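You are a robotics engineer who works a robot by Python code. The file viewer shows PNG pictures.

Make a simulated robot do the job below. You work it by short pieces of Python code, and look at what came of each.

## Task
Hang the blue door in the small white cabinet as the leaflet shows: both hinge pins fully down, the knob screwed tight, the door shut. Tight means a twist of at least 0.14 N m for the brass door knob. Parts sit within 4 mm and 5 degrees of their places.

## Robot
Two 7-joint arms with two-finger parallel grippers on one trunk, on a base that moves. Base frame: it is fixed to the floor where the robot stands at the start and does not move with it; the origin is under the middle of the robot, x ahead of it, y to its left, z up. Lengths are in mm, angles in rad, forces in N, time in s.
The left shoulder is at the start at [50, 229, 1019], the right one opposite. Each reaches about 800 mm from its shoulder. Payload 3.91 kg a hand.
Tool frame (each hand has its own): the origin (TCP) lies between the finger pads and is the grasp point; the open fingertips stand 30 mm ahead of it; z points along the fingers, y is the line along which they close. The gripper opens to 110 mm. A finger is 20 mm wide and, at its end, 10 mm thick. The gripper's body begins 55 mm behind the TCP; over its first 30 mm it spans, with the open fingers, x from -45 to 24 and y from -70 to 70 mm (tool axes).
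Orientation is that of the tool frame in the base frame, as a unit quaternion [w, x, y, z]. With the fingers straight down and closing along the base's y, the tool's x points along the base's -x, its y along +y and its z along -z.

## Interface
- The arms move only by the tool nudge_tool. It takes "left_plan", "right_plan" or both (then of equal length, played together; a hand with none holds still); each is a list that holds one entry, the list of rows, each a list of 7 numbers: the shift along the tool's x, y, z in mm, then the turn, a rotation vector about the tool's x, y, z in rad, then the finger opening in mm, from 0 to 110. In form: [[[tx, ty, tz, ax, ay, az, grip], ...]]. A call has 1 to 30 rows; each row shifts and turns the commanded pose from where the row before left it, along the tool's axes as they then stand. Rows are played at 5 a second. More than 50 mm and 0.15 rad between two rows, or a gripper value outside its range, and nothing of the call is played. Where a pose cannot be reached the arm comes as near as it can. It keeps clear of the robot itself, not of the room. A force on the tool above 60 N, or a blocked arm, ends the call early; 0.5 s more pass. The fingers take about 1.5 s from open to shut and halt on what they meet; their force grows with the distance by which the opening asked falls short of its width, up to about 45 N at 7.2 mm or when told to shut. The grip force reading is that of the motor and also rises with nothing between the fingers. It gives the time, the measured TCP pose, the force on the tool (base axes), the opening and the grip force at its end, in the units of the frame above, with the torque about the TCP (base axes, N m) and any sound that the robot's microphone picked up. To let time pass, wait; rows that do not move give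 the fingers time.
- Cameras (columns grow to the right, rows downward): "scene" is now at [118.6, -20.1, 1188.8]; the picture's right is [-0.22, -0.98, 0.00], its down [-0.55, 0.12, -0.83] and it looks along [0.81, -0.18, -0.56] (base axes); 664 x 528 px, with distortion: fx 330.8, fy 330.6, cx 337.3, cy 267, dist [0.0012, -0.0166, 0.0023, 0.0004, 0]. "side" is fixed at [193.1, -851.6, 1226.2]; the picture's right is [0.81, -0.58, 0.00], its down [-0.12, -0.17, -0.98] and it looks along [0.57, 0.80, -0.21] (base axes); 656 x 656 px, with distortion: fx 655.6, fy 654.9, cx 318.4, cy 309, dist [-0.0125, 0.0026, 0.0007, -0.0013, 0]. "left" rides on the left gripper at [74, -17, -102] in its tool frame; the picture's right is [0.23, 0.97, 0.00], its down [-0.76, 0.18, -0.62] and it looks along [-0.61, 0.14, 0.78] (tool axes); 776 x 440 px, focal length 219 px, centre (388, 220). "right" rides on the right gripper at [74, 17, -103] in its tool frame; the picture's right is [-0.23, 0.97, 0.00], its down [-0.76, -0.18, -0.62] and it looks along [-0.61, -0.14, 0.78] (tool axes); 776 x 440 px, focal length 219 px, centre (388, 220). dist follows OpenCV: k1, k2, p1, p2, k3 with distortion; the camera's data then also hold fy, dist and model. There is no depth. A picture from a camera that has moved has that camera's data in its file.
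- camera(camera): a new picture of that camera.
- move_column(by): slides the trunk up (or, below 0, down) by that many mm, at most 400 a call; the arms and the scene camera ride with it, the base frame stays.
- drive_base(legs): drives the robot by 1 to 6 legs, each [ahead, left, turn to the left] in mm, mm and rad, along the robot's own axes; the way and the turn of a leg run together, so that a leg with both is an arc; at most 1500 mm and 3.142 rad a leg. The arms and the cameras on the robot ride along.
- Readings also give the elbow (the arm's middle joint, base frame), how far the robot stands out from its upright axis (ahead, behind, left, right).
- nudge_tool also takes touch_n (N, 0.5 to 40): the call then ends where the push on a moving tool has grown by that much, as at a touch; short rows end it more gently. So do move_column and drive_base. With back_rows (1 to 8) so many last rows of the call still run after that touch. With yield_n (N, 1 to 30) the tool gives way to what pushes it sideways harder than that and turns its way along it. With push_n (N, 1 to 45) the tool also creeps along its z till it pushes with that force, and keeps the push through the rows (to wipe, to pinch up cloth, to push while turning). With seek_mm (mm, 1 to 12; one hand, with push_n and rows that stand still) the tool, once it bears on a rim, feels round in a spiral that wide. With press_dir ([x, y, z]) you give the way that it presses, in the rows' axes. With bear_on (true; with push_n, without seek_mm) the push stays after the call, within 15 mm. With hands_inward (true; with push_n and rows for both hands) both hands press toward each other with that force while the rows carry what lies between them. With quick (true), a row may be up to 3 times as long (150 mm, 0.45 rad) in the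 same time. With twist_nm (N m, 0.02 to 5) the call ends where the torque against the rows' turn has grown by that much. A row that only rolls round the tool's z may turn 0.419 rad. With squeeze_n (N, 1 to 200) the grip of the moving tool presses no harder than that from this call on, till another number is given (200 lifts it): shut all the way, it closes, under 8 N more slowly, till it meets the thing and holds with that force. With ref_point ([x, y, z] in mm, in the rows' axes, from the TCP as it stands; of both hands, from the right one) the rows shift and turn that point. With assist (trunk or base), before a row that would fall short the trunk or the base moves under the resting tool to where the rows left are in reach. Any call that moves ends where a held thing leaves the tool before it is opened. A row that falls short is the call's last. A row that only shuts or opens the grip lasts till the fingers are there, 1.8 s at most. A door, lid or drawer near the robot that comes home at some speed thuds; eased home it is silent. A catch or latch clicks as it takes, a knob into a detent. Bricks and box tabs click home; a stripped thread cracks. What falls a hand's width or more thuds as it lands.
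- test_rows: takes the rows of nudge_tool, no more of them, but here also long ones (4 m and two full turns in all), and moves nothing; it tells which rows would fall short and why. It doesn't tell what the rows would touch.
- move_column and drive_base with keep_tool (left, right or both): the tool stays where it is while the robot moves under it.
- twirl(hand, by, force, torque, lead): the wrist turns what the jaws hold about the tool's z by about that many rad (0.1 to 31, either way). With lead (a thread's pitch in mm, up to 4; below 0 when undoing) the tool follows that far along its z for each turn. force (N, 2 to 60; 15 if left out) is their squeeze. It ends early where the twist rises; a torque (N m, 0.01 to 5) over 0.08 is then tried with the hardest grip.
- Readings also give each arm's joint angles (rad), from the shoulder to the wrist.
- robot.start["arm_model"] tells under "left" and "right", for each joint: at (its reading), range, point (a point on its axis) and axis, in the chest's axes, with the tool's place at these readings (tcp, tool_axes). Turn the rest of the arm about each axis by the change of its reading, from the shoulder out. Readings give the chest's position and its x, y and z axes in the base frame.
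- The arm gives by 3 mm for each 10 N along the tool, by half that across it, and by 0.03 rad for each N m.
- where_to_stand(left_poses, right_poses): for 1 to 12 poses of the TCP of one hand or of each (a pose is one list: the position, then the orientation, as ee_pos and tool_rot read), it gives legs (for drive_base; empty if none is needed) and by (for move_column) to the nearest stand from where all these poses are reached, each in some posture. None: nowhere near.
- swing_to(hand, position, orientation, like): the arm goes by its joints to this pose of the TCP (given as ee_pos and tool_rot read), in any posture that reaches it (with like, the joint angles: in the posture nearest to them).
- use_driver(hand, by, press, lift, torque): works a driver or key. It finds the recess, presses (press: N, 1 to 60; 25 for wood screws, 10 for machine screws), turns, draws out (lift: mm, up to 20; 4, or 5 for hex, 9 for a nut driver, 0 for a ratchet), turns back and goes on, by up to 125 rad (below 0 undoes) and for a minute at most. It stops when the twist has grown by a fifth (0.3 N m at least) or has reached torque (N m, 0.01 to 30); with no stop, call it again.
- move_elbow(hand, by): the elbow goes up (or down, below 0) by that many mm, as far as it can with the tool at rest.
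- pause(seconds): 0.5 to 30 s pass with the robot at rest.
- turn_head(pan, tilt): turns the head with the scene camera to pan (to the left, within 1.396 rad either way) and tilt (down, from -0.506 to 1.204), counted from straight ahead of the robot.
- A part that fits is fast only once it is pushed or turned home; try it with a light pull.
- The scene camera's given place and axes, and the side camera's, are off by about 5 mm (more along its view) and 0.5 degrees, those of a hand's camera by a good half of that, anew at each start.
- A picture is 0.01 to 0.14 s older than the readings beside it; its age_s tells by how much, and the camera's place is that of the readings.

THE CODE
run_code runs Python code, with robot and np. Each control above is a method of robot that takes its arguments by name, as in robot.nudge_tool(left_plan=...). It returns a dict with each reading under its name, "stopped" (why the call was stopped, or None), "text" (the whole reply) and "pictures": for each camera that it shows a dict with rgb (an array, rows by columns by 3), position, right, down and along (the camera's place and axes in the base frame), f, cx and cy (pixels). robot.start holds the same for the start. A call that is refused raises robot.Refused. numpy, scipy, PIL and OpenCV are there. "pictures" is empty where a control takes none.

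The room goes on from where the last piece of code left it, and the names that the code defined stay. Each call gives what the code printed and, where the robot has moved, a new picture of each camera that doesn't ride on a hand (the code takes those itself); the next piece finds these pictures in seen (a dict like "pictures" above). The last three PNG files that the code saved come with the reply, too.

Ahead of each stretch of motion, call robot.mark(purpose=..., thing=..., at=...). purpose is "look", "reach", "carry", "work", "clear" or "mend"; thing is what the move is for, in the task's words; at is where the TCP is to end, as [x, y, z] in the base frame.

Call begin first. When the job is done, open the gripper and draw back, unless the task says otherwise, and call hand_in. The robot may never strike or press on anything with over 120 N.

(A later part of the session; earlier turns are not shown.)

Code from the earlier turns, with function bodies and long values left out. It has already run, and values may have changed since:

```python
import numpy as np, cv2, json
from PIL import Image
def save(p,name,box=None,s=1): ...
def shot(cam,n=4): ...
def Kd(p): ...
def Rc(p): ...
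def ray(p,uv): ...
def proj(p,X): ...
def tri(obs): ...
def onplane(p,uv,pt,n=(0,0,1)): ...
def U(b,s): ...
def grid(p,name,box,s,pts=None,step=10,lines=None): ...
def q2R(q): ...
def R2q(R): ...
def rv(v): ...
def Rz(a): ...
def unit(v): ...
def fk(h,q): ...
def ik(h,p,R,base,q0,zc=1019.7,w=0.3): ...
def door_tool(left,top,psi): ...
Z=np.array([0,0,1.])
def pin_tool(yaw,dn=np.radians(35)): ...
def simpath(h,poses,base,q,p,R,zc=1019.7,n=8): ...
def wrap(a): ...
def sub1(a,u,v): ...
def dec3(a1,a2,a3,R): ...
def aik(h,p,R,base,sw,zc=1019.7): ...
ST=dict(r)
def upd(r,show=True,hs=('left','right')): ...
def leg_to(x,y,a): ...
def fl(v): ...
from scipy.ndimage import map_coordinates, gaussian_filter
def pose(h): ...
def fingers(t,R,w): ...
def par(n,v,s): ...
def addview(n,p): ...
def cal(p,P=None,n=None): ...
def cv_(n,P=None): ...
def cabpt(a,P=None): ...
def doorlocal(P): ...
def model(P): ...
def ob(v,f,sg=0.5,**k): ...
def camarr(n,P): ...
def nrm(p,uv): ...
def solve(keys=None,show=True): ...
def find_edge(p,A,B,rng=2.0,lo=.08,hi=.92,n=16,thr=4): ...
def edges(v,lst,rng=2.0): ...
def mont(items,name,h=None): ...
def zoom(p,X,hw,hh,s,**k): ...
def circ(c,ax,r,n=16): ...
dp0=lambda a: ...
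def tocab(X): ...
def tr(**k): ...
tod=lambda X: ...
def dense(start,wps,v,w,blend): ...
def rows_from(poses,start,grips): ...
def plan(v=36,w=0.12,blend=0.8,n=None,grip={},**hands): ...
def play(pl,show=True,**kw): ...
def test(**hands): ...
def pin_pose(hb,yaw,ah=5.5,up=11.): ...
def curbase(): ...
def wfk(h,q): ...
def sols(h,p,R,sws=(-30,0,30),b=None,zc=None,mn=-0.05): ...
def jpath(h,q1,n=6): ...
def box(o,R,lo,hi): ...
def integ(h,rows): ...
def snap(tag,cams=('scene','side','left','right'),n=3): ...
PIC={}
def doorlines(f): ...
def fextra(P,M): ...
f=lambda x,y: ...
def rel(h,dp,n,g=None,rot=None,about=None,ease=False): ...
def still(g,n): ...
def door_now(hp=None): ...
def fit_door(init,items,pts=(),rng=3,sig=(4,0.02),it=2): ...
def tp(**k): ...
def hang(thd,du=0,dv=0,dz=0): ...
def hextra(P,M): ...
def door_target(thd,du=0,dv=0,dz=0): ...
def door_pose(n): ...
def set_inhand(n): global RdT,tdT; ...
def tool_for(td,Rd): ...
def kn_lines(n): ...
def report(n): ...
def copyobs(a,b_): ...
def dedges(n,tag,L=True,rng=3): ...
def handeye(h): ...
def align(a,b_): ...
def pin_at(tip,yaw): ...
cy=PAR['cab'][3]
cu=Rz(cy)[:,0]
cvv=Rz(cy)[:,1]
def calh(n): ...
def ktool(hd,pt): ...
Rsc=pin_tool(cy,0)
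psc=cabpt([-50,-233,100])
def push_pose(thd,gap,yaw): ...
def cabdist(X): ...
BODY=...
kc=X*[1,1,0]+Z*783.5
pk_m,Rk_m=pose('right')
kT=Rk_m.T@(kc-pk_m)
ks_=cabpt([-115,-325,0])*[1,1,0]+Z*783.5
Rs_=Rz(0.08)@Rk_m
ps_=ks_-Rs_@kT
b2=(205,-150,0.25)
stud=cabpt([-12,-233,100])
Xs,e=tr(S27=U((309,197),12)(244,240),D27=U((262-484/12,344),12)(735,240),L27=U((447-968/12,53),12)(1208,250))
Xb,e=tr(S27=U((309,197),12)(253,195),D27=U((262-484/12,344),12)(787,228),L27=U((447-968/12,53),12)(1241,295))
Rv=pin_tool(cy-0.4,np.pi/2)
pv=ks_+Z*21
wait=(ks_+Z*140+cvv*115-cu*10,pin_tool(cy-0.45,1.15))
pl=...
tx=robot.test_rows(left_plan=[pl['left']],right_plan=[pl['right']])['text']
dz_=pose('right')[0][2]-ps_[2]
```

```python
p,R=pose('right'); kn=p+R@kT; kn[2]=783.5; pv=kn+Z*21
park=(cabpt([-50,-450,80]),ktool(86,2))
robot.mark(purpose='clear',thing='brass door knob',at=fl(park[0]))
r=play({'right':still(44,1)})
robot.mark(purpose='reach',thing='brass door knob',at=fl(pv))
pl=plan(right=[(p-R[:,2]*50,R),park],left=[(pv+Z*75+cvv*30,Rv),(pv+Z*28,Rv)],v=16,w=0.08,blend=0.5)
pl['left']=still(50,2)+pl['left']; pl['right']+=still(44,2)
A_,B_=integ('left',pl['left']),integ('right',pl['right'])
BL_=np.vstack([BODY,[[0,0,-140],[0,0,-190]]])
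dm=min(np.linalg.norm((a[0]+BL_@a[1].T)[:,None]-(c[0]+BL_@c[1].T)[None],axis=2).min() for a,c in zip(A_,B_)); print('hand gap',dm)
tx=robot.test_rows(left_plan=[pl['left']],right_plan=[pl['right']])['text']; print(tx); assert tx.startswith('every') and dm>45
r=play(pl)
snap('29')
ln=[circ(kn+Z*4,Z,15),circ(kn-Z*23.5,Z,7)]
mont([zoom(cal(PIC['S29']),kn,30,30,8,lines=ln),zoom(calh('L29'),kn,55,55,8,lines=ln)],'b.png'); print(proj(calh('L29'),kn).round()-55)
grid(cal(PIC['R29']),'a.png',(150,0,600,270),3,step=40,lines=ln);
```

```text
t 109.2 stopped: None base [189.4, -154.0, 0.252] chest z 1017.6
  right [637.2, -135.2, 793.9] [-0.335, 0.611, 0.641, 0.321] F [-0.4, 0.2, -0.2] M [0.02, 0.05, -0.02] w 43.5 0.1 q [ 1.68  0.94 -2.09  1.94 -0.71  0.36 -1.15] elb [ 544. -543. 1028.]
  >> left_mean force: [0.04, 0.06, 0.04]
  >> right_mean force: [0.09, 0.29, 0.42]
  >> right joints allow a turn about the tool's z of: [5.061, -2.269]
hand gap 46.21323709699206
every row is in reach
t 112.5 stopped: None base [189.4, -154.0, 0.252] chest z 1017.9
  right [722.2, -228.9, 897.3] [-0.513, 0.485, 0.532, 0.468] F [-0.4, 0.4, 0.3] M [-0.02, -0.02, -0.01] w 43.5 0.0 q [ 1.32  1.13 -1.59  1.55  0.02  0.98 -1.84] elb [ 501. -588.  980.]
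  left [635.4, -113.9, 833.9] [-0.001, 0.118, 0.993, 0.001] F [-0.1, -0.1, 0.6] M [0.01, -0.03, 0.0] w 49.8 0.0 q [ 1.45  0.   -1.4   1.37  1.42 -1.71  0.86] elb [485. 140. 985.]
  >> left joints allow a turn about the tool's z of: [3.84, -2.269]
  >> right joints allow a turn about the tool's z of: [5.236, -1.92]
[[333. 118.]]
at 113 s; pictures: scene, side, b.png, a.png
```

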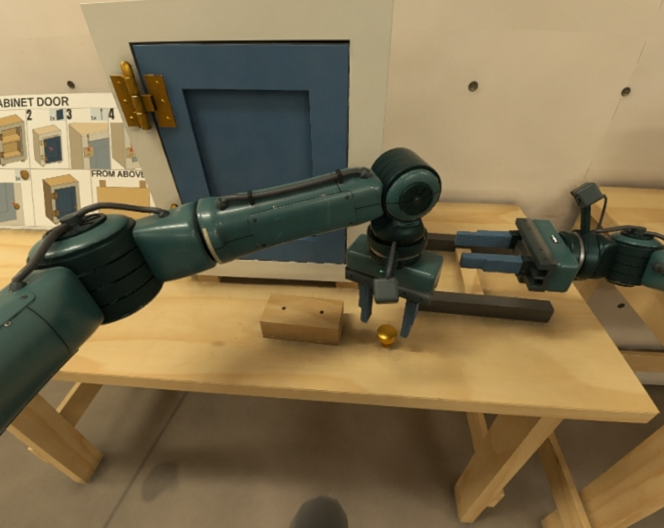

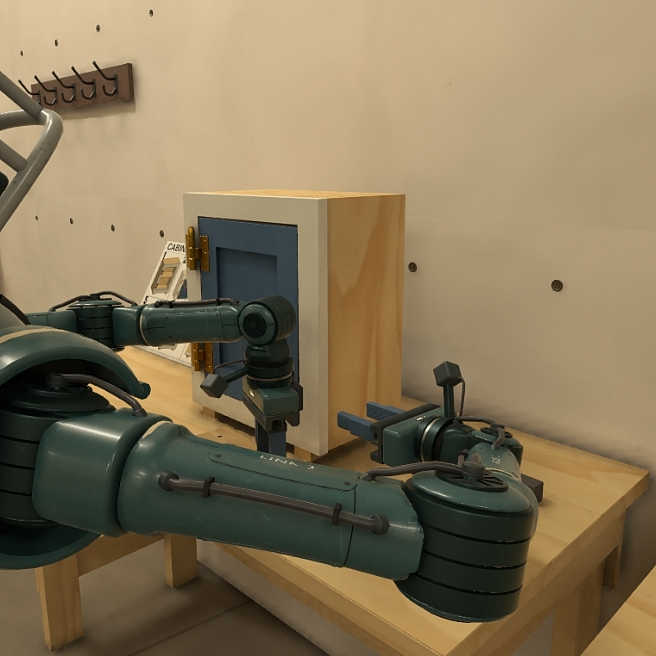

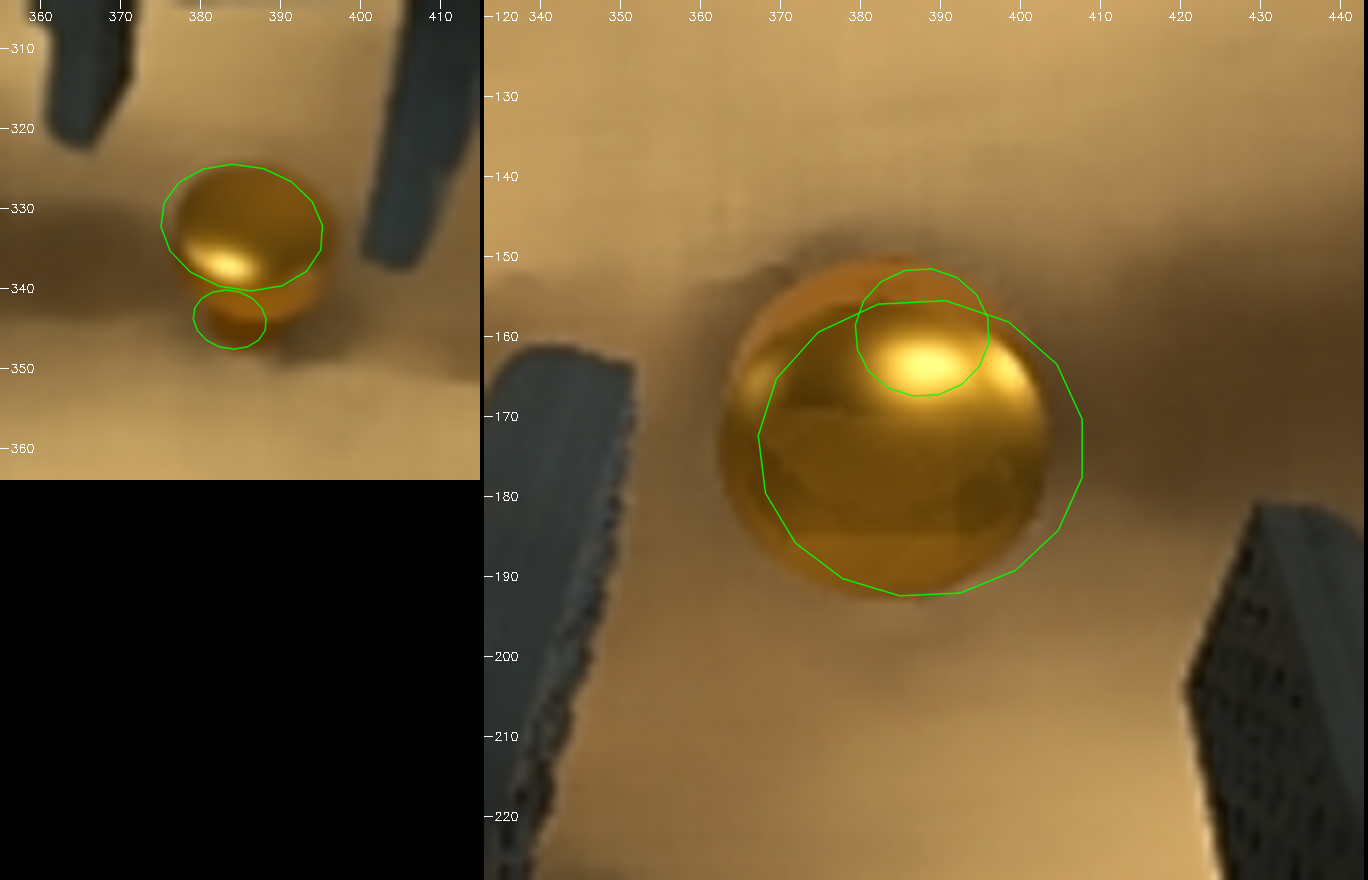

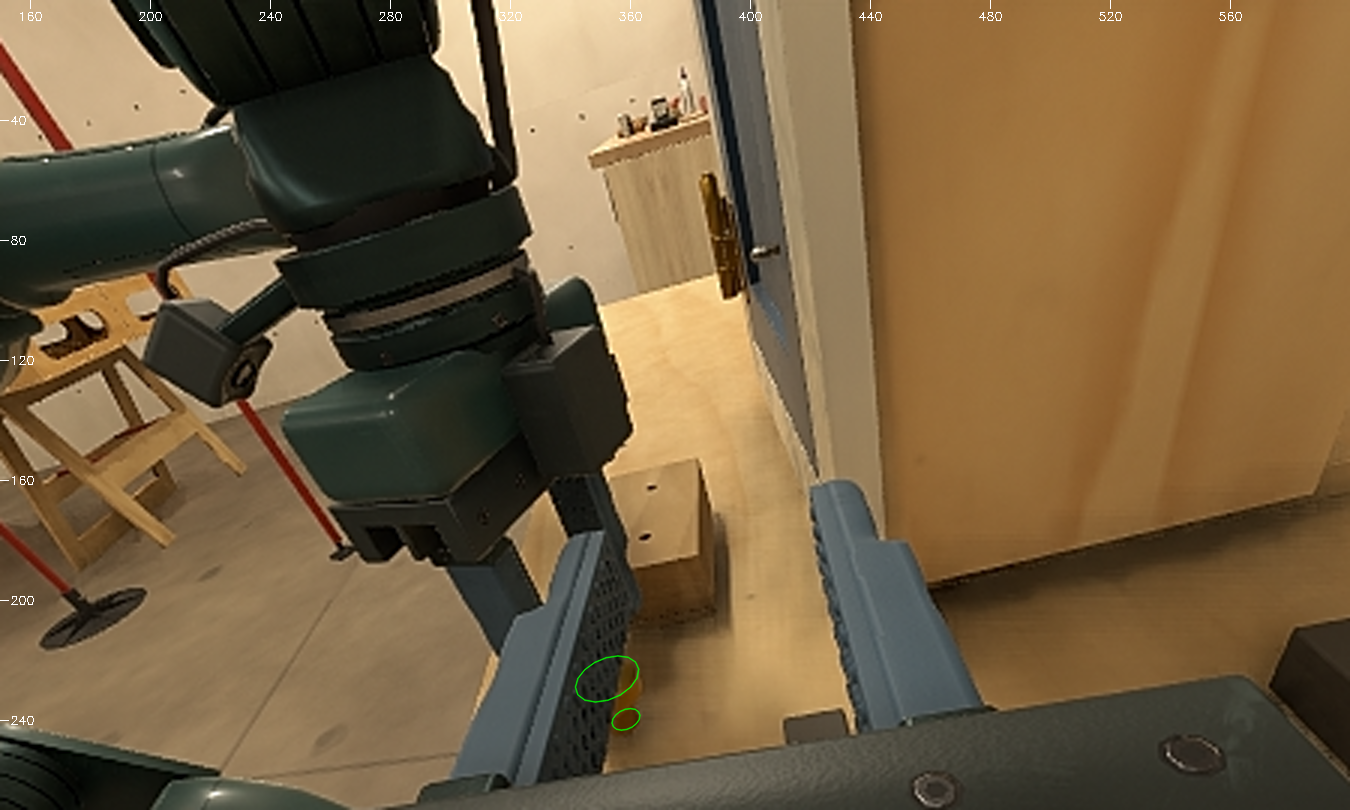

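```python
X=onplane(calh('L29'),(382.9,174.4),787.5); X2=onplane(cal(PIC['S29']),U((355,304),8)(256,224),787.5); print(X,X2,kn)
kn=(X*0.6+X2*0.4)*[1,1,0]+Z*783.5; pv=kn+Z*21
pl=plan(left=[(pv,Rv)],v=8); r=play(pl)
snap('30',('left',))
Xc=pose('left')[1].T@(kn-pose('left')[0]); print('knob in tool',Xc)
assert abs(Xc[0])<2 and abs(Xc[1])<2.5
r=play({'left':still(0,2)})
snap('31',('left',))
assert 27<ST['left_gripper_width']<31
p,R=pose('left'); stemL=p[2]-760.0; print('stem end ahead of TCP',stemL)
stud=cabpt([-10.5,-232.8,99.3])
Rsc=pin_tool(cy,0); pre=stud-cu*(stemL+9)
robot.mark(purpose='carry',thing='brass door knob',at=fl(stud-cu*stemL))
pl=plan(left=[(p+Z*45,R),(cabpt([-100,-270,85]),pin_tool(cy-0.15,0.6)),(pre-cu*18,Rsc),(pre,Rsc)],v=18,w=0.11,blend=0.6)
tx=robot.test_rows(left_plan=[pl['left']])['text']; print(len(pl['left']),tx); assert tx.startswith('every')
r=play(pl)
snap('32',n=5)
c=stud-cu*15
mont([zoom(cal(PIC['S32']),c,25,25,14),zoom(cal(PIC['R32']),c,30,25,14)],'a.png')
mont([zoom(cal(PIC['D32']),c,25,25,14),zoom(cal(PIC['L32']),c,40,40,9)],'b.png')
print([proj(cal(PIC[n+'32']),c).round() for n in 'SRDL'])
mont([grid(PIC[n],None,(340,150,440,240),5) for n in('L30','L31','L32')],'c.png')
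```

```text
[ 635.058 -119.001  787.5  ] [ 636.761 -118.004  787.5  ] [ 635.64  -115.498  783.5  ]
t 114.3 stopped: None base [189.4, -154.0, 0.252] chest z 1017.9
  left [636.7, -118.9, 804.2] [-0.001, 0.119, 0.993, 0.0] F [-0.1, -0.6, -0.6] M [0.04, -0.01, 0.01] w 49.8 0.0 q [ 1.4  -0.01 -1.44  1.35  1.38 -1.67  0.86] elb [482. 139. 969.]
  >> left joints allow a turn about the tool's z of: [3.84, -2.269]
knob in tool [ 0.963  0.067 20.702]
t 115.3 stopped: None base [189.4, -154.0, 0.252] chest z 1017.9
  left [636.7, -118.9, 804.4] [-0.001, 0.118, 0.993, 0.0] F [0.1, -0.1, 0.0] M [-0.01, 0.02, -0.03] w 28.2 45.0 q [ 1.4  -0.01 -1.44  1.35  1.38 -1.67  0.86] elb [482. 139. 969.]
  >> left_mean force: [-0.22, 0.1, -0.03]
  >> right_mean force: [-0.13, -0.12, 0.22]
  >> left joints allow a turn about the tool's z of: [3.84, -2.269]
stem end ahead of TCP 44.39999999999998
21 every row is in reach
t 119.8 stopped: None base [189.4, -154.0, 0.252] chest z 1017.7
  left [672.6, -16.6, 917.7] [0.705, -0.056, 0.705, 0.055] F [0.2, 0.0, -0.7] M [0.0, 0.02, -0.01] w 28.2 45.3 q [ 1.45  0.36 -1.8   2.07 -0.22 -1.65  1.76] elb [444. 243. 978.]
  >> left joints allow a turn about the tool's z of: [5.76, -2.269]
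[array([[328., 222.]]), array([[390.,  88.]]), array([[276., 366.]]), array([[388., 181.]])]
at 120 s; pictures: scene, side, a.png, b.png, c.png
```

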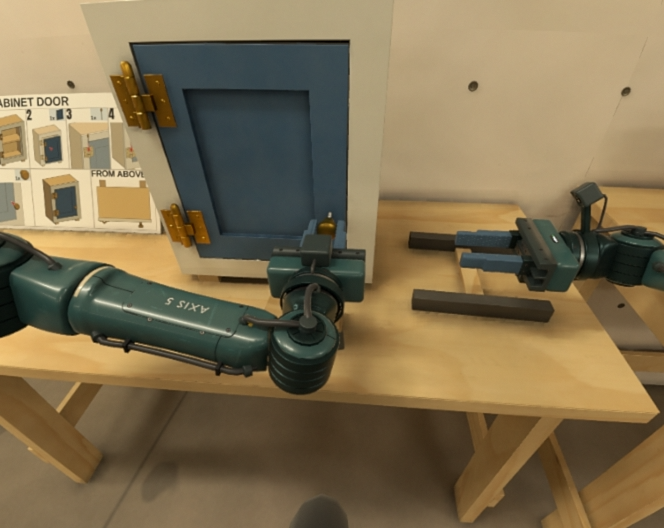

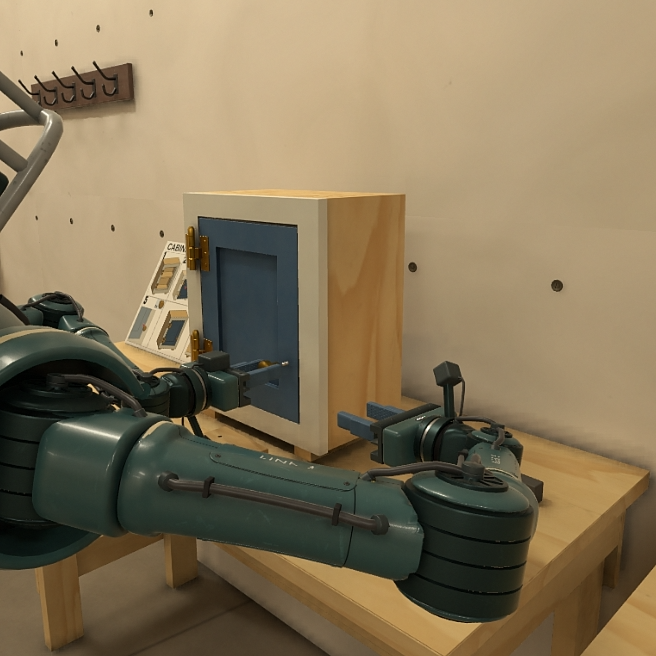

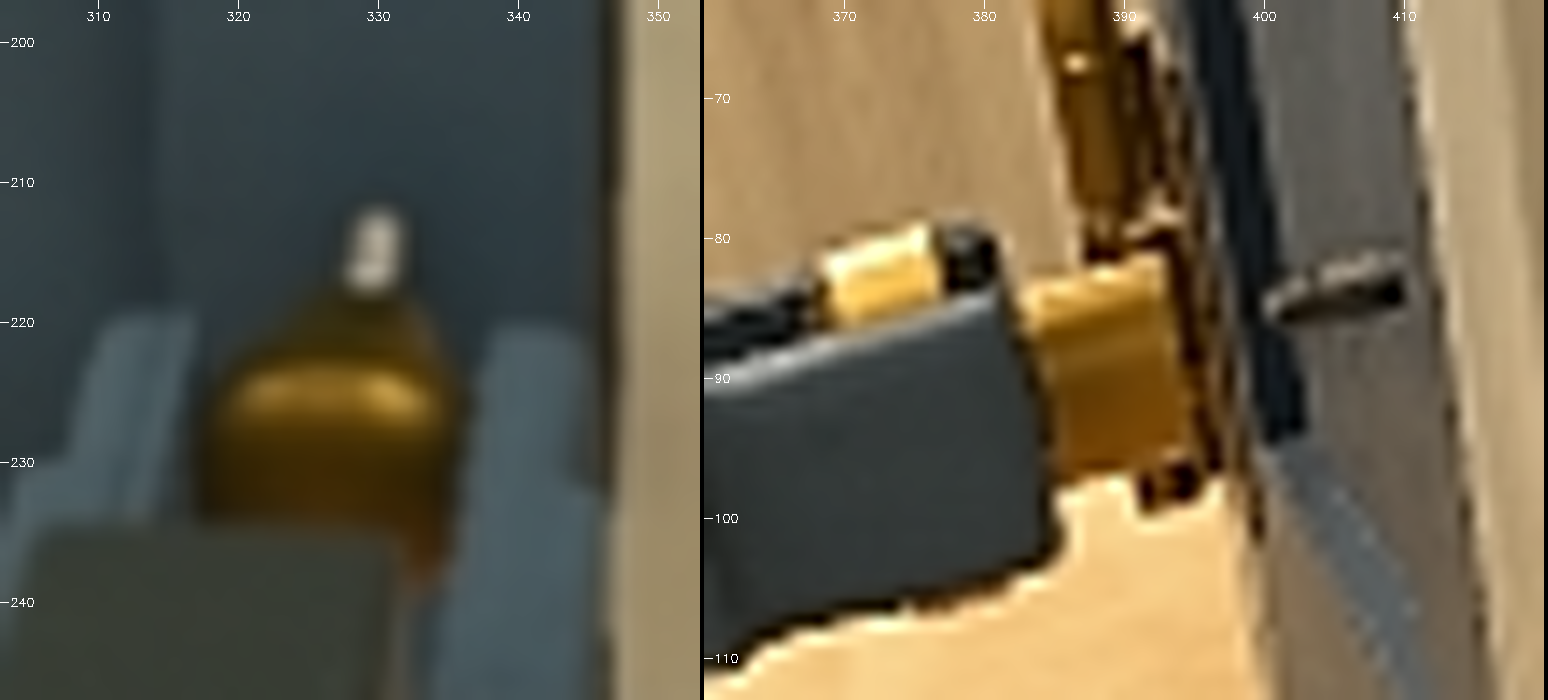

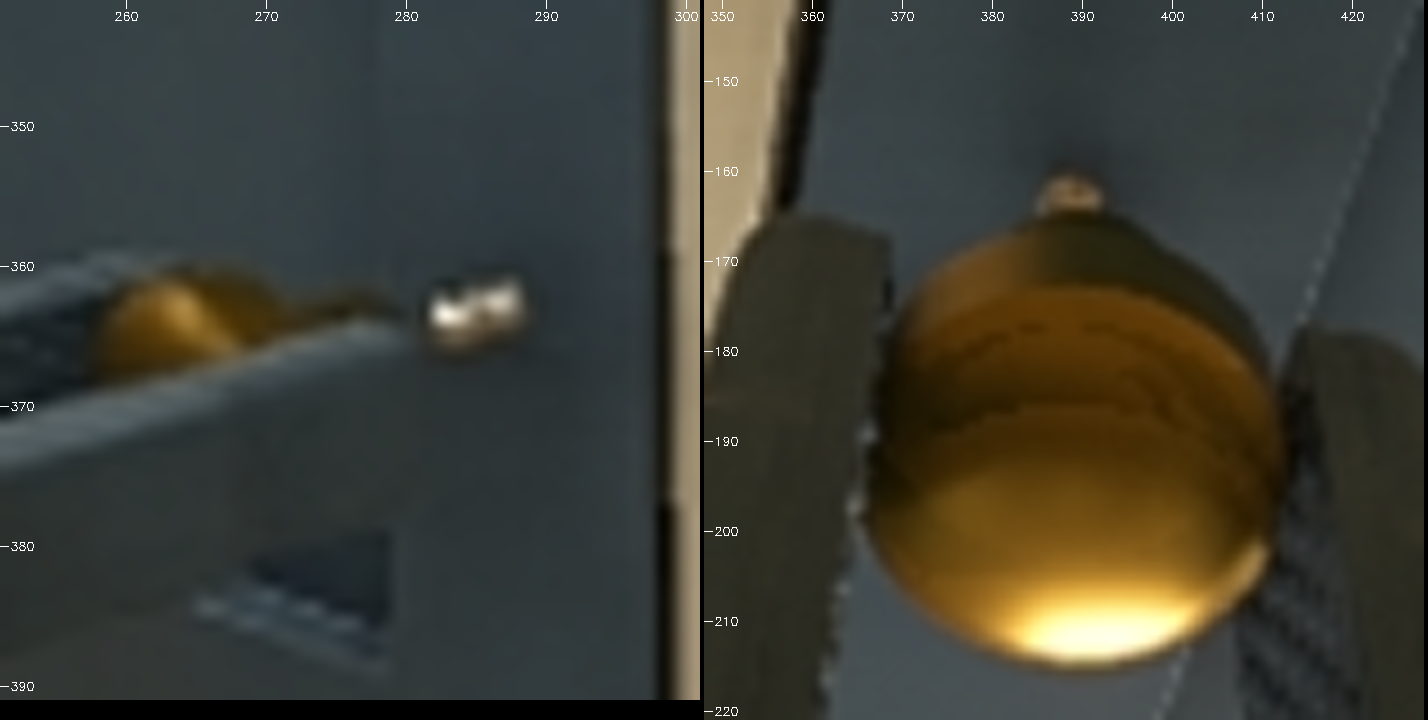

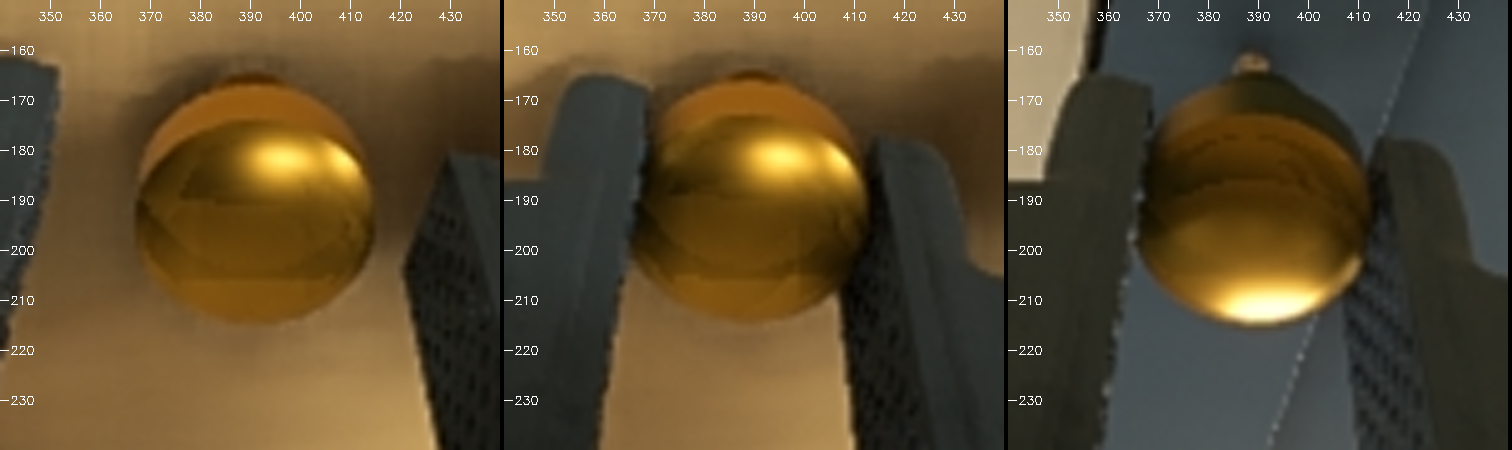

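```python
cS,cR=cal(PIC['S32']),cal(PIC['R32']); fS=U((303,197),14); fR=U((360-704/14,63),14)
st_=tocab(onplane(cR,fR(1270,312),stud,cvv)); sb_=tocab(onplane(cR,fR(1400,285),stud,cvv)); ke=tocab(onplane(cR,fR(1182,359),stud,cvv)); kb=tocab(onplane(cR,fR(1043,388),stud,cvv)); print(st_,sb_,ke,kb)
a=tocab(onplane(cS,fS(371,275),stud[2])); b_=tocab(onplane(cS,fS(329,440),stud[2]-2)); c_=tocab(onplane(cS,fS(357,345),stud[2]-2)); print(a,b_,c_)
t,R=pose('left'); cL=calh('L32')
print('left cam: stud base',R.T@(onplane(cL,U((348-704/9,141),9)(1070,203),cabpt([0,0,0]),cu)-t),'stem end',R.T@(onplane(cL,U((348-704/9,141),9)(1082,283),t+R[:,2]*44.4,cu)-t),'head',R.T@(onplane(cL,U((348-704/9,141),9)(1075,476),t+R[:,2]*17,cu)-t))
```

```text
[ -12.411 -232.8     98.683] [  -0.63  -232.8     97.936] [ -20.889 -232.8     96.996] [ -33.653 -232.8     97.79 ]
[ -10.01  -233.249   99.3  ] [ -39.894 -231.885   97.3  ] [ -21.144 -232.84    97.3  ]
left cam: stud base [ 0.591 -1.142 63.796] stem end [ 2.734 -0.634 44.403] head [ 1.688 -0.975 17.004]
at 120 s; pictures: none, as the robot has not moved
```

```python
p,R=pose('left'); p0=p.copy(); c=Z*1.9-cvv*0.4
r=play(plan(left=[(p+c+cu*4,R),(p+c+cu*16,R)],v=1.6,blend=0.3),touch_n=6)
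print('moved',Rz(cy).T@(pose('left')[0]-p0),'stem end u',tocab(pose('left')[0])[0]+stemL)
def look(tag):
    snap(tag,('scene','right','left')); c=stud-cu*10
    mont([zoom(cal(PIC['S'+tag]),c,22,25,11),zoom(cal(PIC['R'+tag]),c,28,25,11),grid(PIC['L'+tag],None,(350,145,430,225),6)],'a.png')
look('33')
```

```text
t 122.7 stopped: None base [189.4, -154.0, 0.252] chest z 1019.9
  left [688.0, -14.7, 919.5] [0.705, -0.056, 0.705, 0.054] F [-0.2, -1.0, -0.6] M [0.01, 0.02, -0.02] w 28.2 44.9 q [ 1.46  0.36 -1.8   2.02 -0.21 -1.6   1.77] elb [444. 245. 984.]
  >> left joints allow a turn about the tool's z of: [5.76, -2.269]
moved [15.506 -0.587  1.8  ] stem end u -3.8856798941211323
at 123 s; pictures: scene, side, a.png
```

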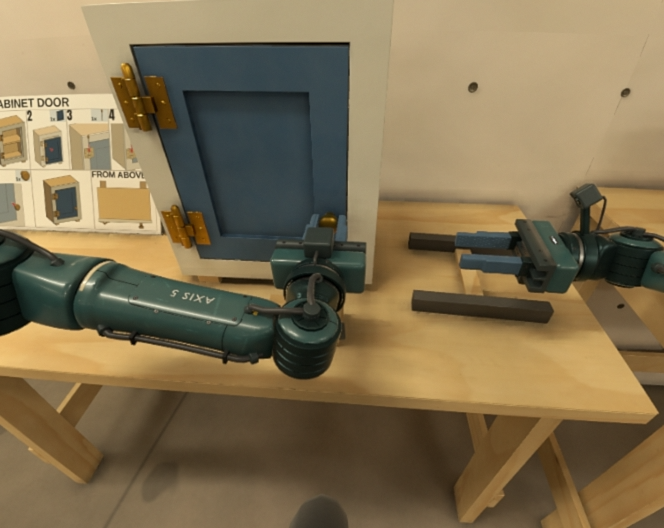

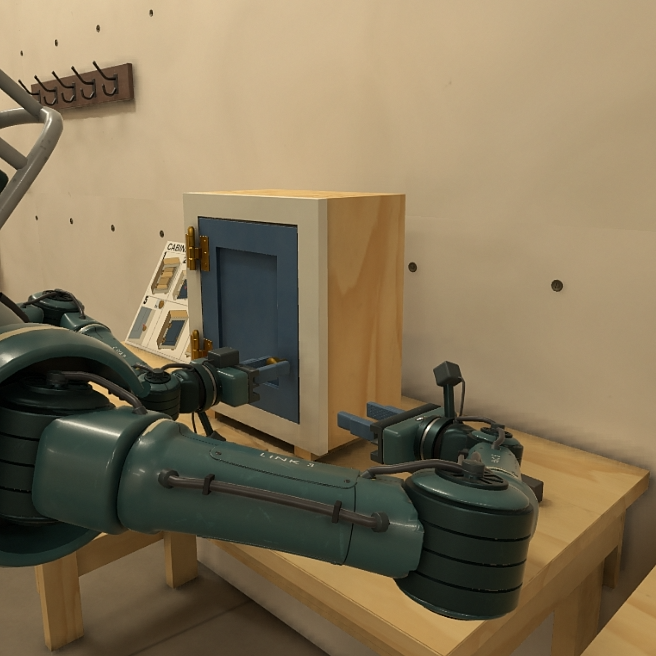

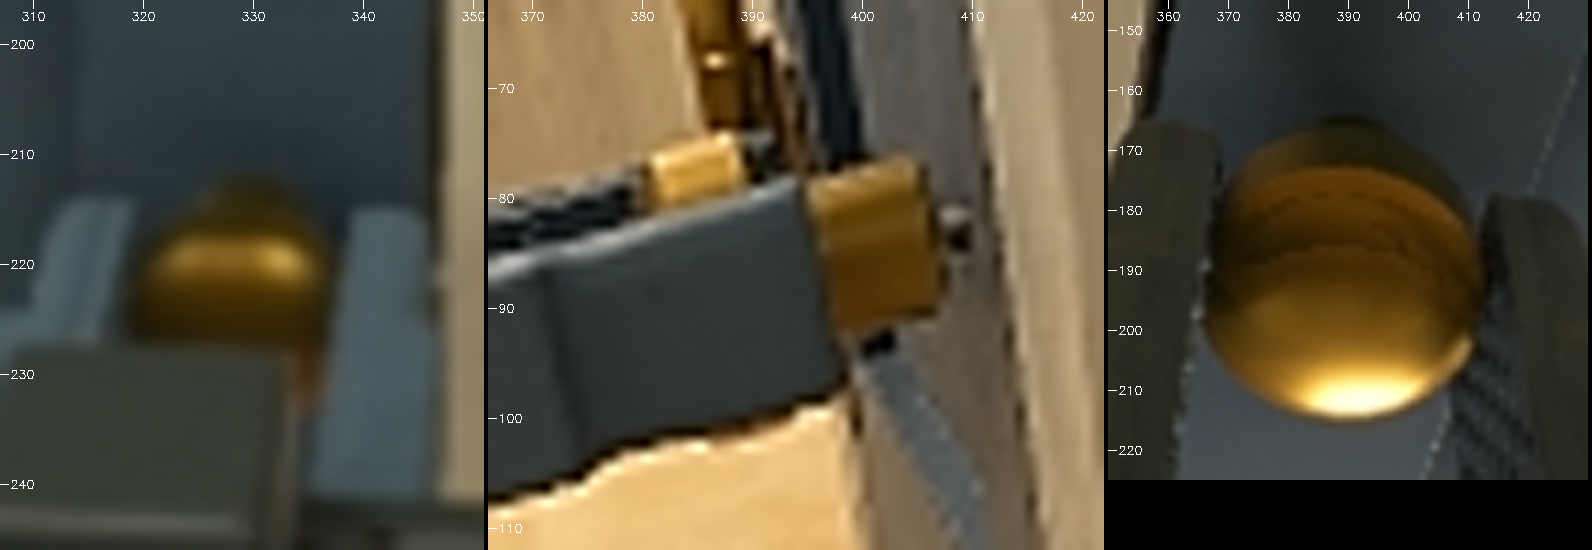

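```python
rows=still(0,6)+[[0,0,0,0,0,0.2,0] for _ in range(20)]+still(0,2)
tx=robot.test_rows(left_plan=[rows])['text']; print(tx); assert tx.startswith('every')
robot.mark(purpose='work',thing='brass door knob',at=fl(pose('left')[0]+cu*4))
p1,R1=pose('left')
r=play({'left':rows},push_n=5,twist_nm=0.12,squeeze_n=14,ref_point=[1.4,0,0])
def roll(): return np.arctan2(pose('left')[1][:,0]@Rsc[:,1],pose('left')[1][:,0]@Rsc[:,0])
print('moved',Rz(cy).T@(pose('left')[0]-p1),'roll',roll(),'tcp',tocab(pose('left')[0]))
look('34')
```

```text
every row is in reach
t 128.5 stopped: None base [189.4, -154.0, 0.252] chest z 1020.0
  left [690.2, -13.1, 916.8] [-0.343, 0.665, -0.241, 0.619] F [-4.1, 0.1, 0.1] M [-0.08, 0.05, 0.07] w 28.8 15.4 q [ 2.23 -0.23 -2.58  2.    0.42 -1.48 -1.24] elb [ 440.   67. 1190.]
  >> left_mean force: [-3.86, 0.6, -1.24]
  >> right_mean force: [-0.37, 0.23, 0.09]
  >> left joints allow a turn about the tool's z of: [1.745, -6.283]
moved [ 2.428  1.228 -2.7  ] roll -2.287909947311114 tcp [ -45.858 -232.021   97.373]
at 129 s; pictures: scene, side, a.png
```

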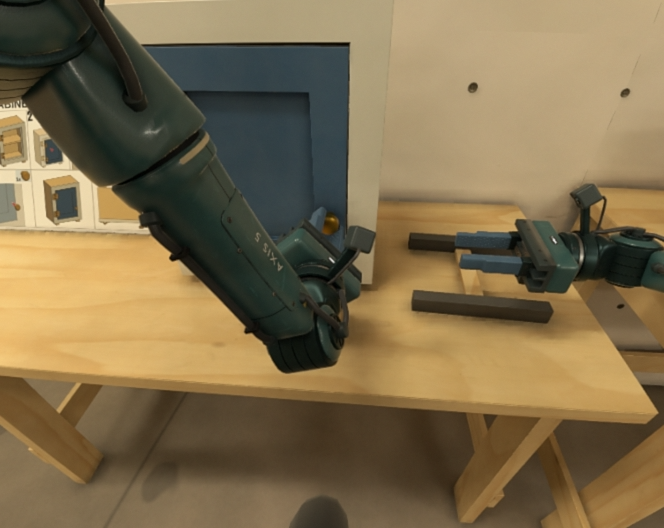

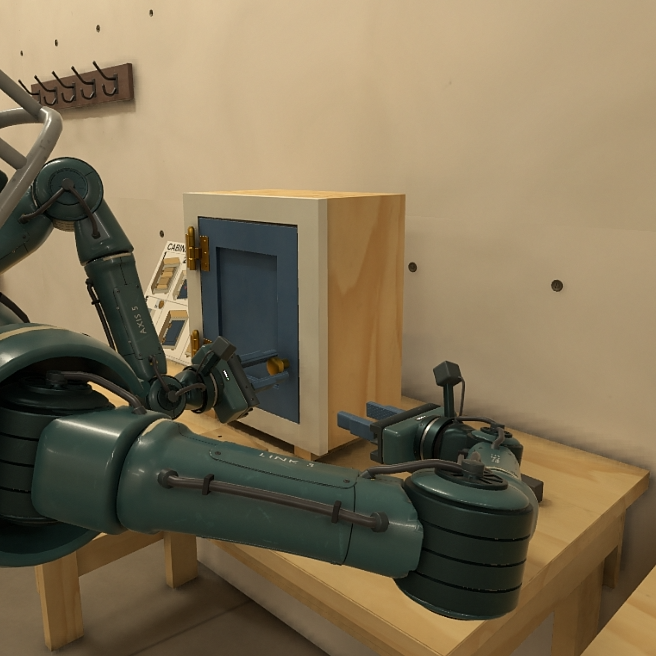

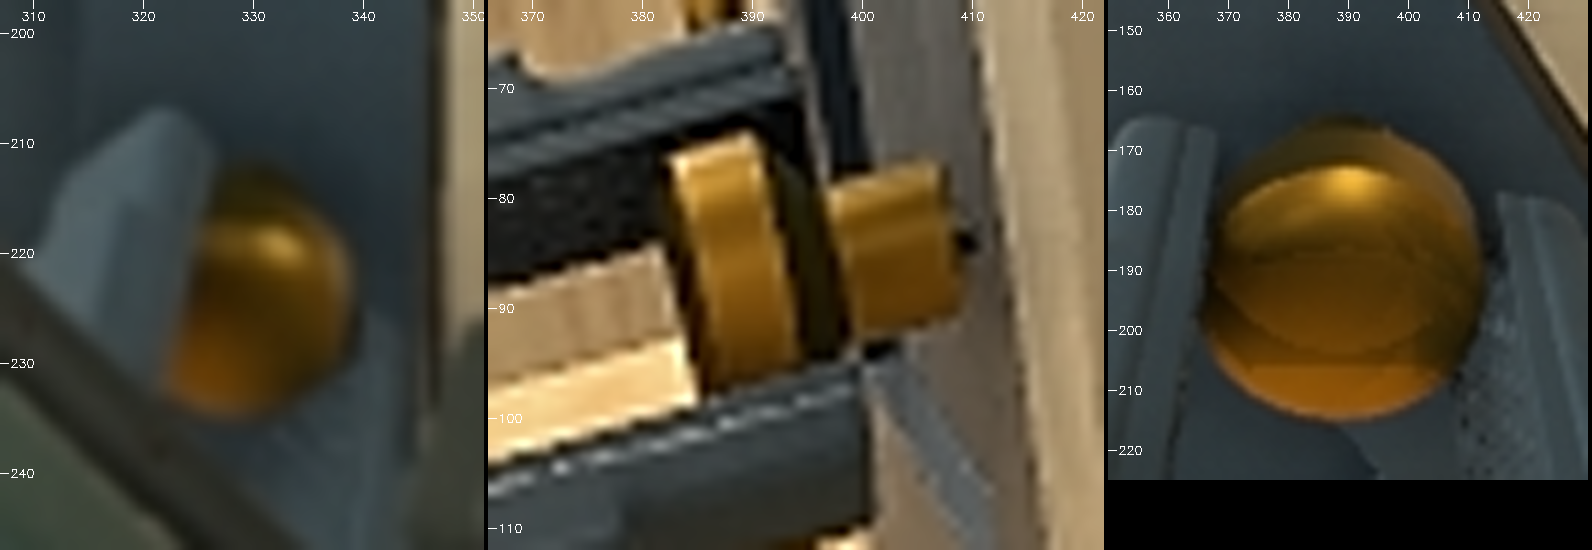

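```python
r=upd(robot.twirl(hand='left',by=16,force=15,torque=0.22,lead=1.0),hs=['left'])
print('roll',roll(),'tcp',tocab(pose('left')[0]))
look('35')
```

```text
t 169.4 stopped: None base [189.4, -154.0, 0.252] chest z 1020.4
  left [692.4, -14.0, 918.5] [-0.429, 0.62, -0.338, 0.564] F [0.3, 0.0, -0.7] M [0.01, 0.04, 0.04] w 44.8 0.1 q [ 1.55  0.34 -1.9   2.   -0.16 -1.59 -2.43] elb [ 449.  238. 1008.]
  >> left_mean force: [-0.21, -0.47, 0.44]
  >> right_mean force: [-0.06, -0.02, -0.06]
  >> fingers rolled: 16.005
  >> strokes: 6
roll -1.9922169209070961 tcp [ -43.83  -233.261   99.073]
at 169 s; pictures: scene, side, a.png
```

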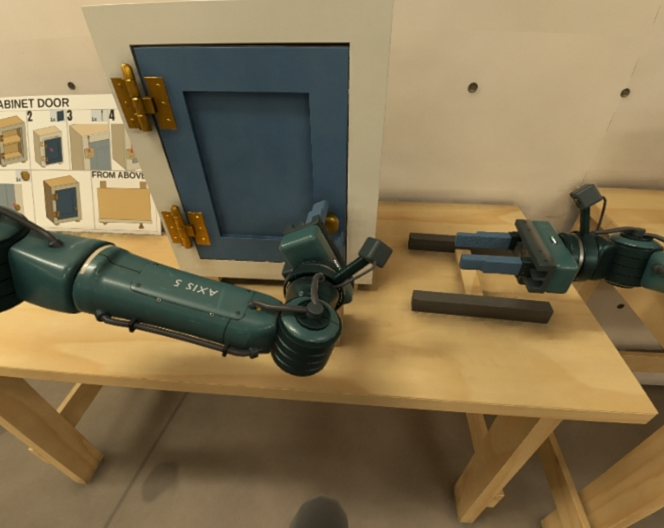

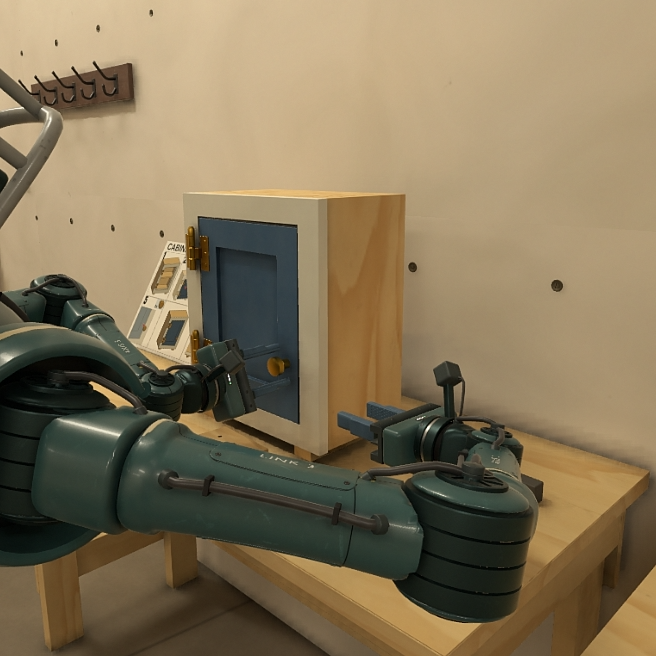

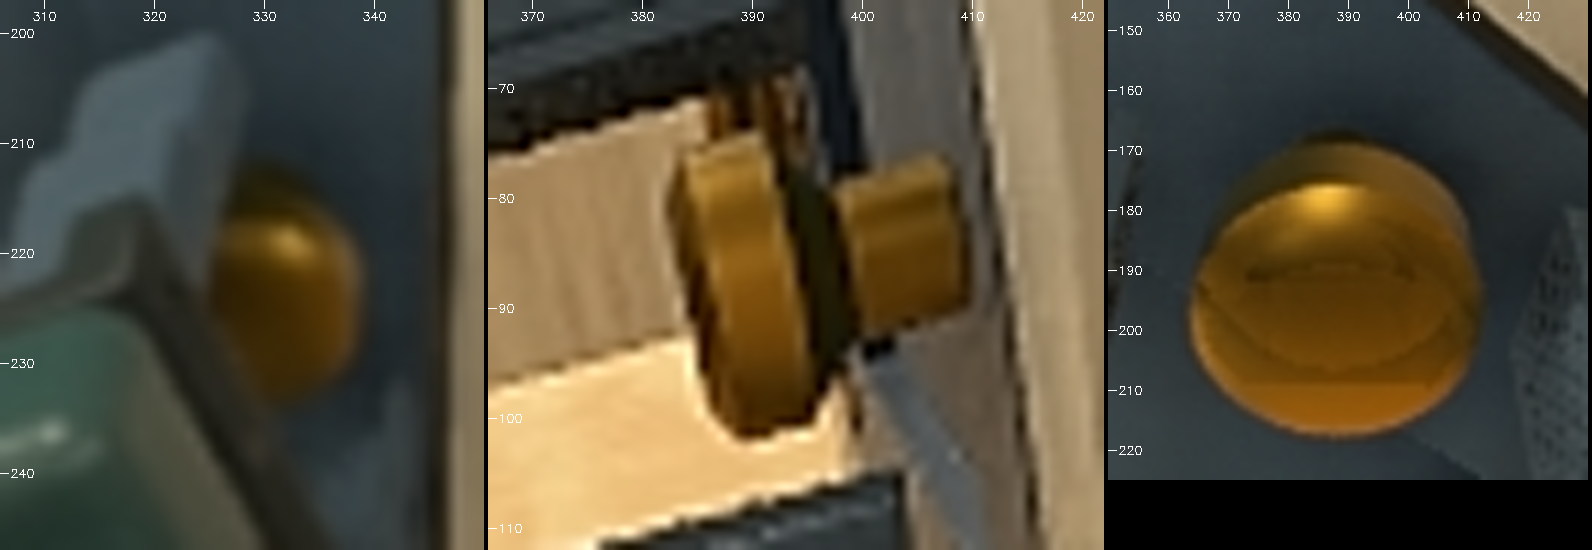

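```python
print(r['text'])
def tw(): return -(np.array(ST['left_moment'])@pose('left')[1][:,2])
r=play({'left':still(0,2)},squeeze_n=15); print('twist',tw())
r=play({'left':[[0,0,0,0,0,0.03,0] for _ in range(10)]},twist_nm=0.22); print('twist',tw(),'roll',roll())
```

```text
time: 169.4
left_ee_pos: [692.4, -14.0, 918.5]
left_tool_rot: [-0.429, 0.62, -0.338, 0.564]
left_ft_force: [0.3, 0.0, -0.7]
left_mean force: [-0.21, -0.47, 0.44]
left_moment: [0.01, 0.04, 0.04]
left_gripper_width: 44.8
left_finger_force: 0.1
left_joint angles: [1.552, 0.337, -1.899, 1.998, -0.157, -1.593, -2.426]
left_elbow: [448.9, 237.6, 1008.1]
right_ee_pos: [722.2, -229.1, 897.4]
right_tool_rot: [-0.512, 0.486, 0.531, 0.468]
right_ft_force: [0.1, -0.1, 0.3]
right_mean force: [-0.06, -0.02, -0.06]
right_moment: [-0.03, -0.01, 0.02]
right_gripper_width: 43.5
right_finger_force: 0.1
right_joint angles: [1.302, 1.124, -1.569, 1.548, 0.007, 0.983, -1.84]
right_elbow: [500.1, -586.9, 978.0]
trunk travel left (down, up): [-240.0, 263.0]
robot x, y, heading: [189.4, -154.0, 0.252]
stands out: [555.0, 295.0, 374.0, 558.0]
chest position: [186.9, -150.5, 1020.4]
chest axes: [[0.9693, 0.2459, 0.0001], [-0.2459, 0.9693, 0.0002], [0.0, -0.0002, 1.0]]
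head pan, tilt: [0.0, 0.681]
fingers rolled: 16.005
strokes: 6
t 171.2 stopped: None base [189.4, -154.0, 0.252] chest z 1020.4
  left [692.5, -13.7, 918.4] [-0.429, 0.62, -0.338, 0.564] F [-0.1, 0.8, 0.4] M [0.0, -0.04, -0.02] w 28.8 12.5 q [ 1.55  0.34 -1.9   2.   -0.16 -1.59 -2.42] elb [ 450.  237. 1006.]
  >> left_mean force: [-0.08, 0.06, 0.19]
  >> right_mean force: [0.18, 0.13, -0.22]
  >> left joints allow a turn about the tool's z of: [1.396, -4.712]
twist 0.006092941412756634
t 173.6 stopped: None base [189.4, -154.0, 0.252] chest z 1020.4
  left [692.4, -13.6, 918.5] [-0.507, 0.563, -0.425, 0.495] F [0.5, 0.0, -0.3] M [0.01, 0.0, 0.01] w 28.8 13.1 q [ 1.63  0.31 -1.98  2.   -0.1  -1.6  -2.64] elb [ 452.  231. 1028.]
  >> left joints allow a turn about the tool's z of: [1.047, -4.887]
twist -0.009931297190667304 roll -1.6976046391739317
at 174 s; pictures: scene, side
```

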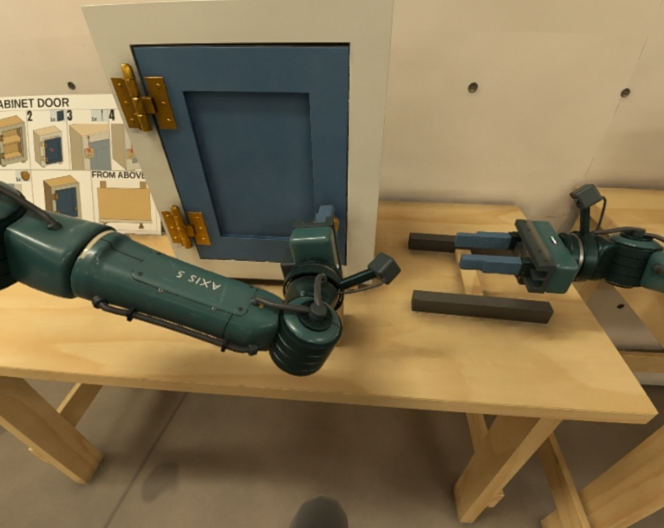

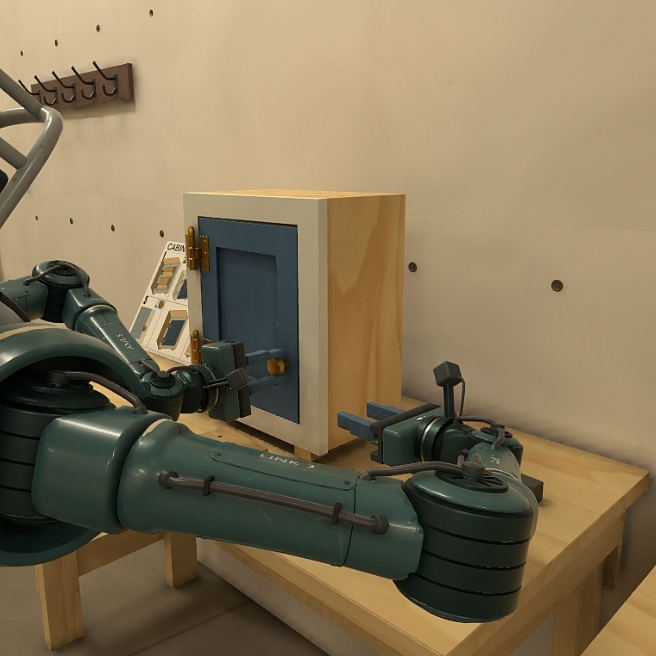

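```python
snap('36',('right','scene','side'),8)
ims=[grid(PIC[n],None,(378,68,420,104),12) for n in('R32','R33','R34','R35','R36')]
ims.append(np.clip(128+2*(ims[4].astype(int)-ims[0]),0,255).astype(np.uint8))
Image.fromarray(np.vstack([np.hstack(ims[:3]),np.hstack(ims[3:])])).save('a.png')
cR=cal(PIC['R32']); us=np.arange(-40,8,0.1)
import matplotlib; matplotlib.use('Agg'); import matplotlib.pyplot as plt
fig,ax=plt.subplots(3,1,figsize=(13,10))
for a,zz in zip(ax,(98.4,103.5,93.5)):
    for n in('R32','R33','R34','R35','R36'):
        uv=proj(cR,cabpt(np.c_[us,us*0-232.8,us*0+zz]))-0.5; im=PIC[n]['rgb'].astype(float)
        a.plot(us,map_coordinates(im[...,2],[uv[:,1],uv[:,0]],order=3),label=n)
    a.set_xlim(-12,6); a.grid(); a.legend()
fig.savefig('b.png')
```

```text
Traceback (most recent call last):
  File "code58", line 7, in <module>
    import matplotlib; matplotlib.use('Agg'); import matplotlib.pyplot as plt
    ^^^^^^^^^^^^^^^^^
ModuleNotFoundError: No module named 'matplotlib'
at 174 s; pictures: a.png
```

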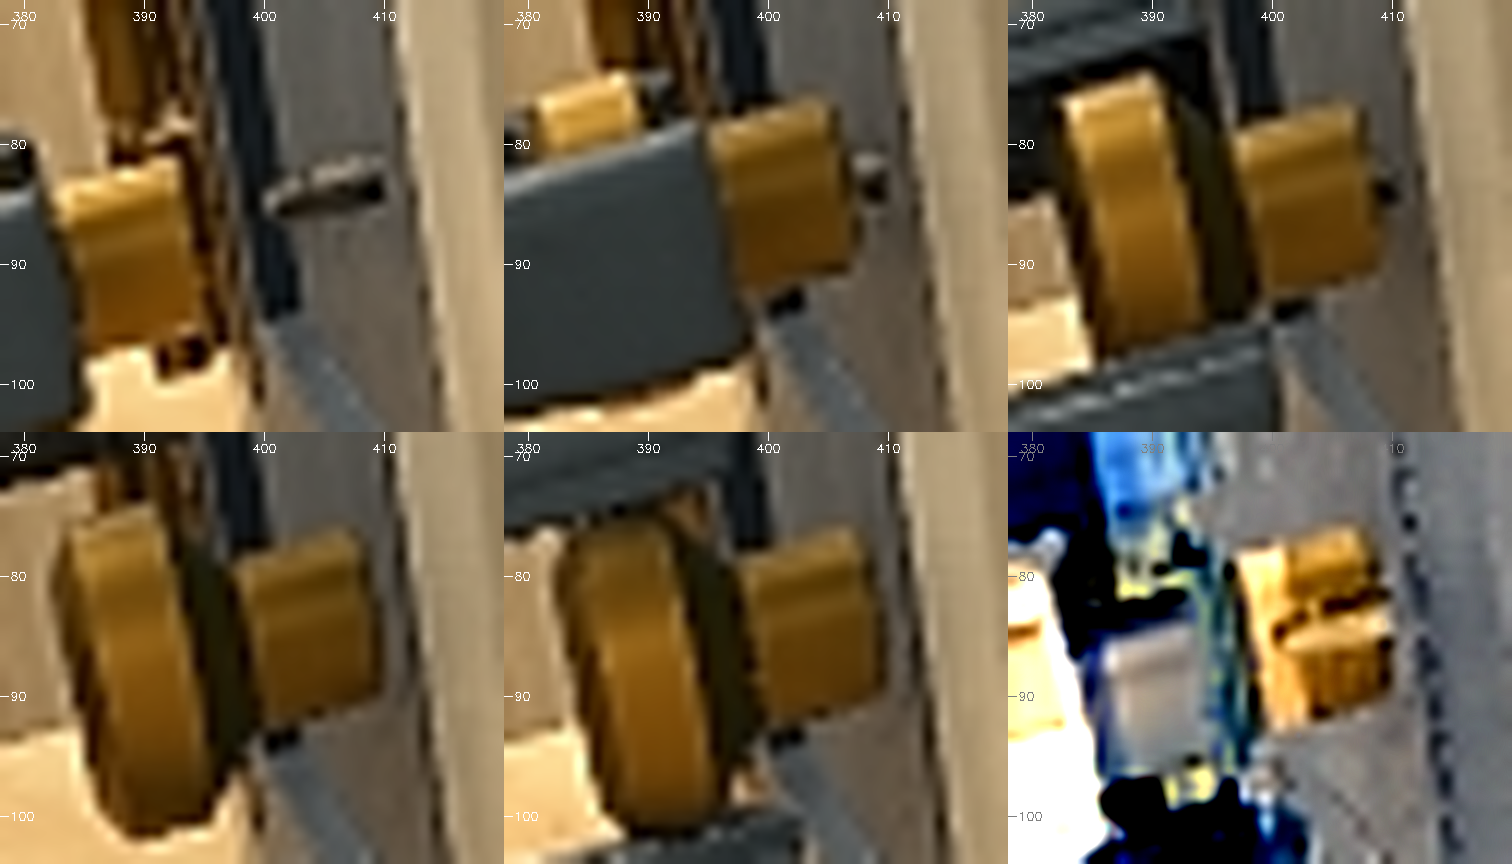

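```python
r=upd(robot.twirl(hand='left',by=16,force=15,torque=0.22,lead=0.7),hs=['left'])
print('roll',roll(),'tcp',tocab(pose('left')[0]))
snap('37',('right','scene','side','left'),6)
mont([grid(PIC[n],None,(378,68,420,104),12) for n in('R34','R36','R37')],'a.png')
```

```text
t 195.0 stopped: the twist at the wrist rose to the torque asked for base [189.4, -154.0, 0.252] chest z 1020.4
  left [692.6, -14.0, 918.4] [0.355, 0.545, 0.446, 0.615] F [-0.1, 0.0, 0.1] M [0.02, 0.04, 0.0] w 45.1 0.1 q [ 0.88  0.32 -1.23  1.99 -0.53 -1.38 -0.68] elb [388. 222. 835.]
  >> left_mean force: [0.04, -0.05, 0.28]
  >> right_mean force: [0.12, -0.19, -0.51]
  >> fingers rolled: 4.555
  >> strokes: 4
roll 1.932241197756143 tcp [ -43.633 -233.293   98.973]
at 195 s; pictures: scene, side, a.png
```

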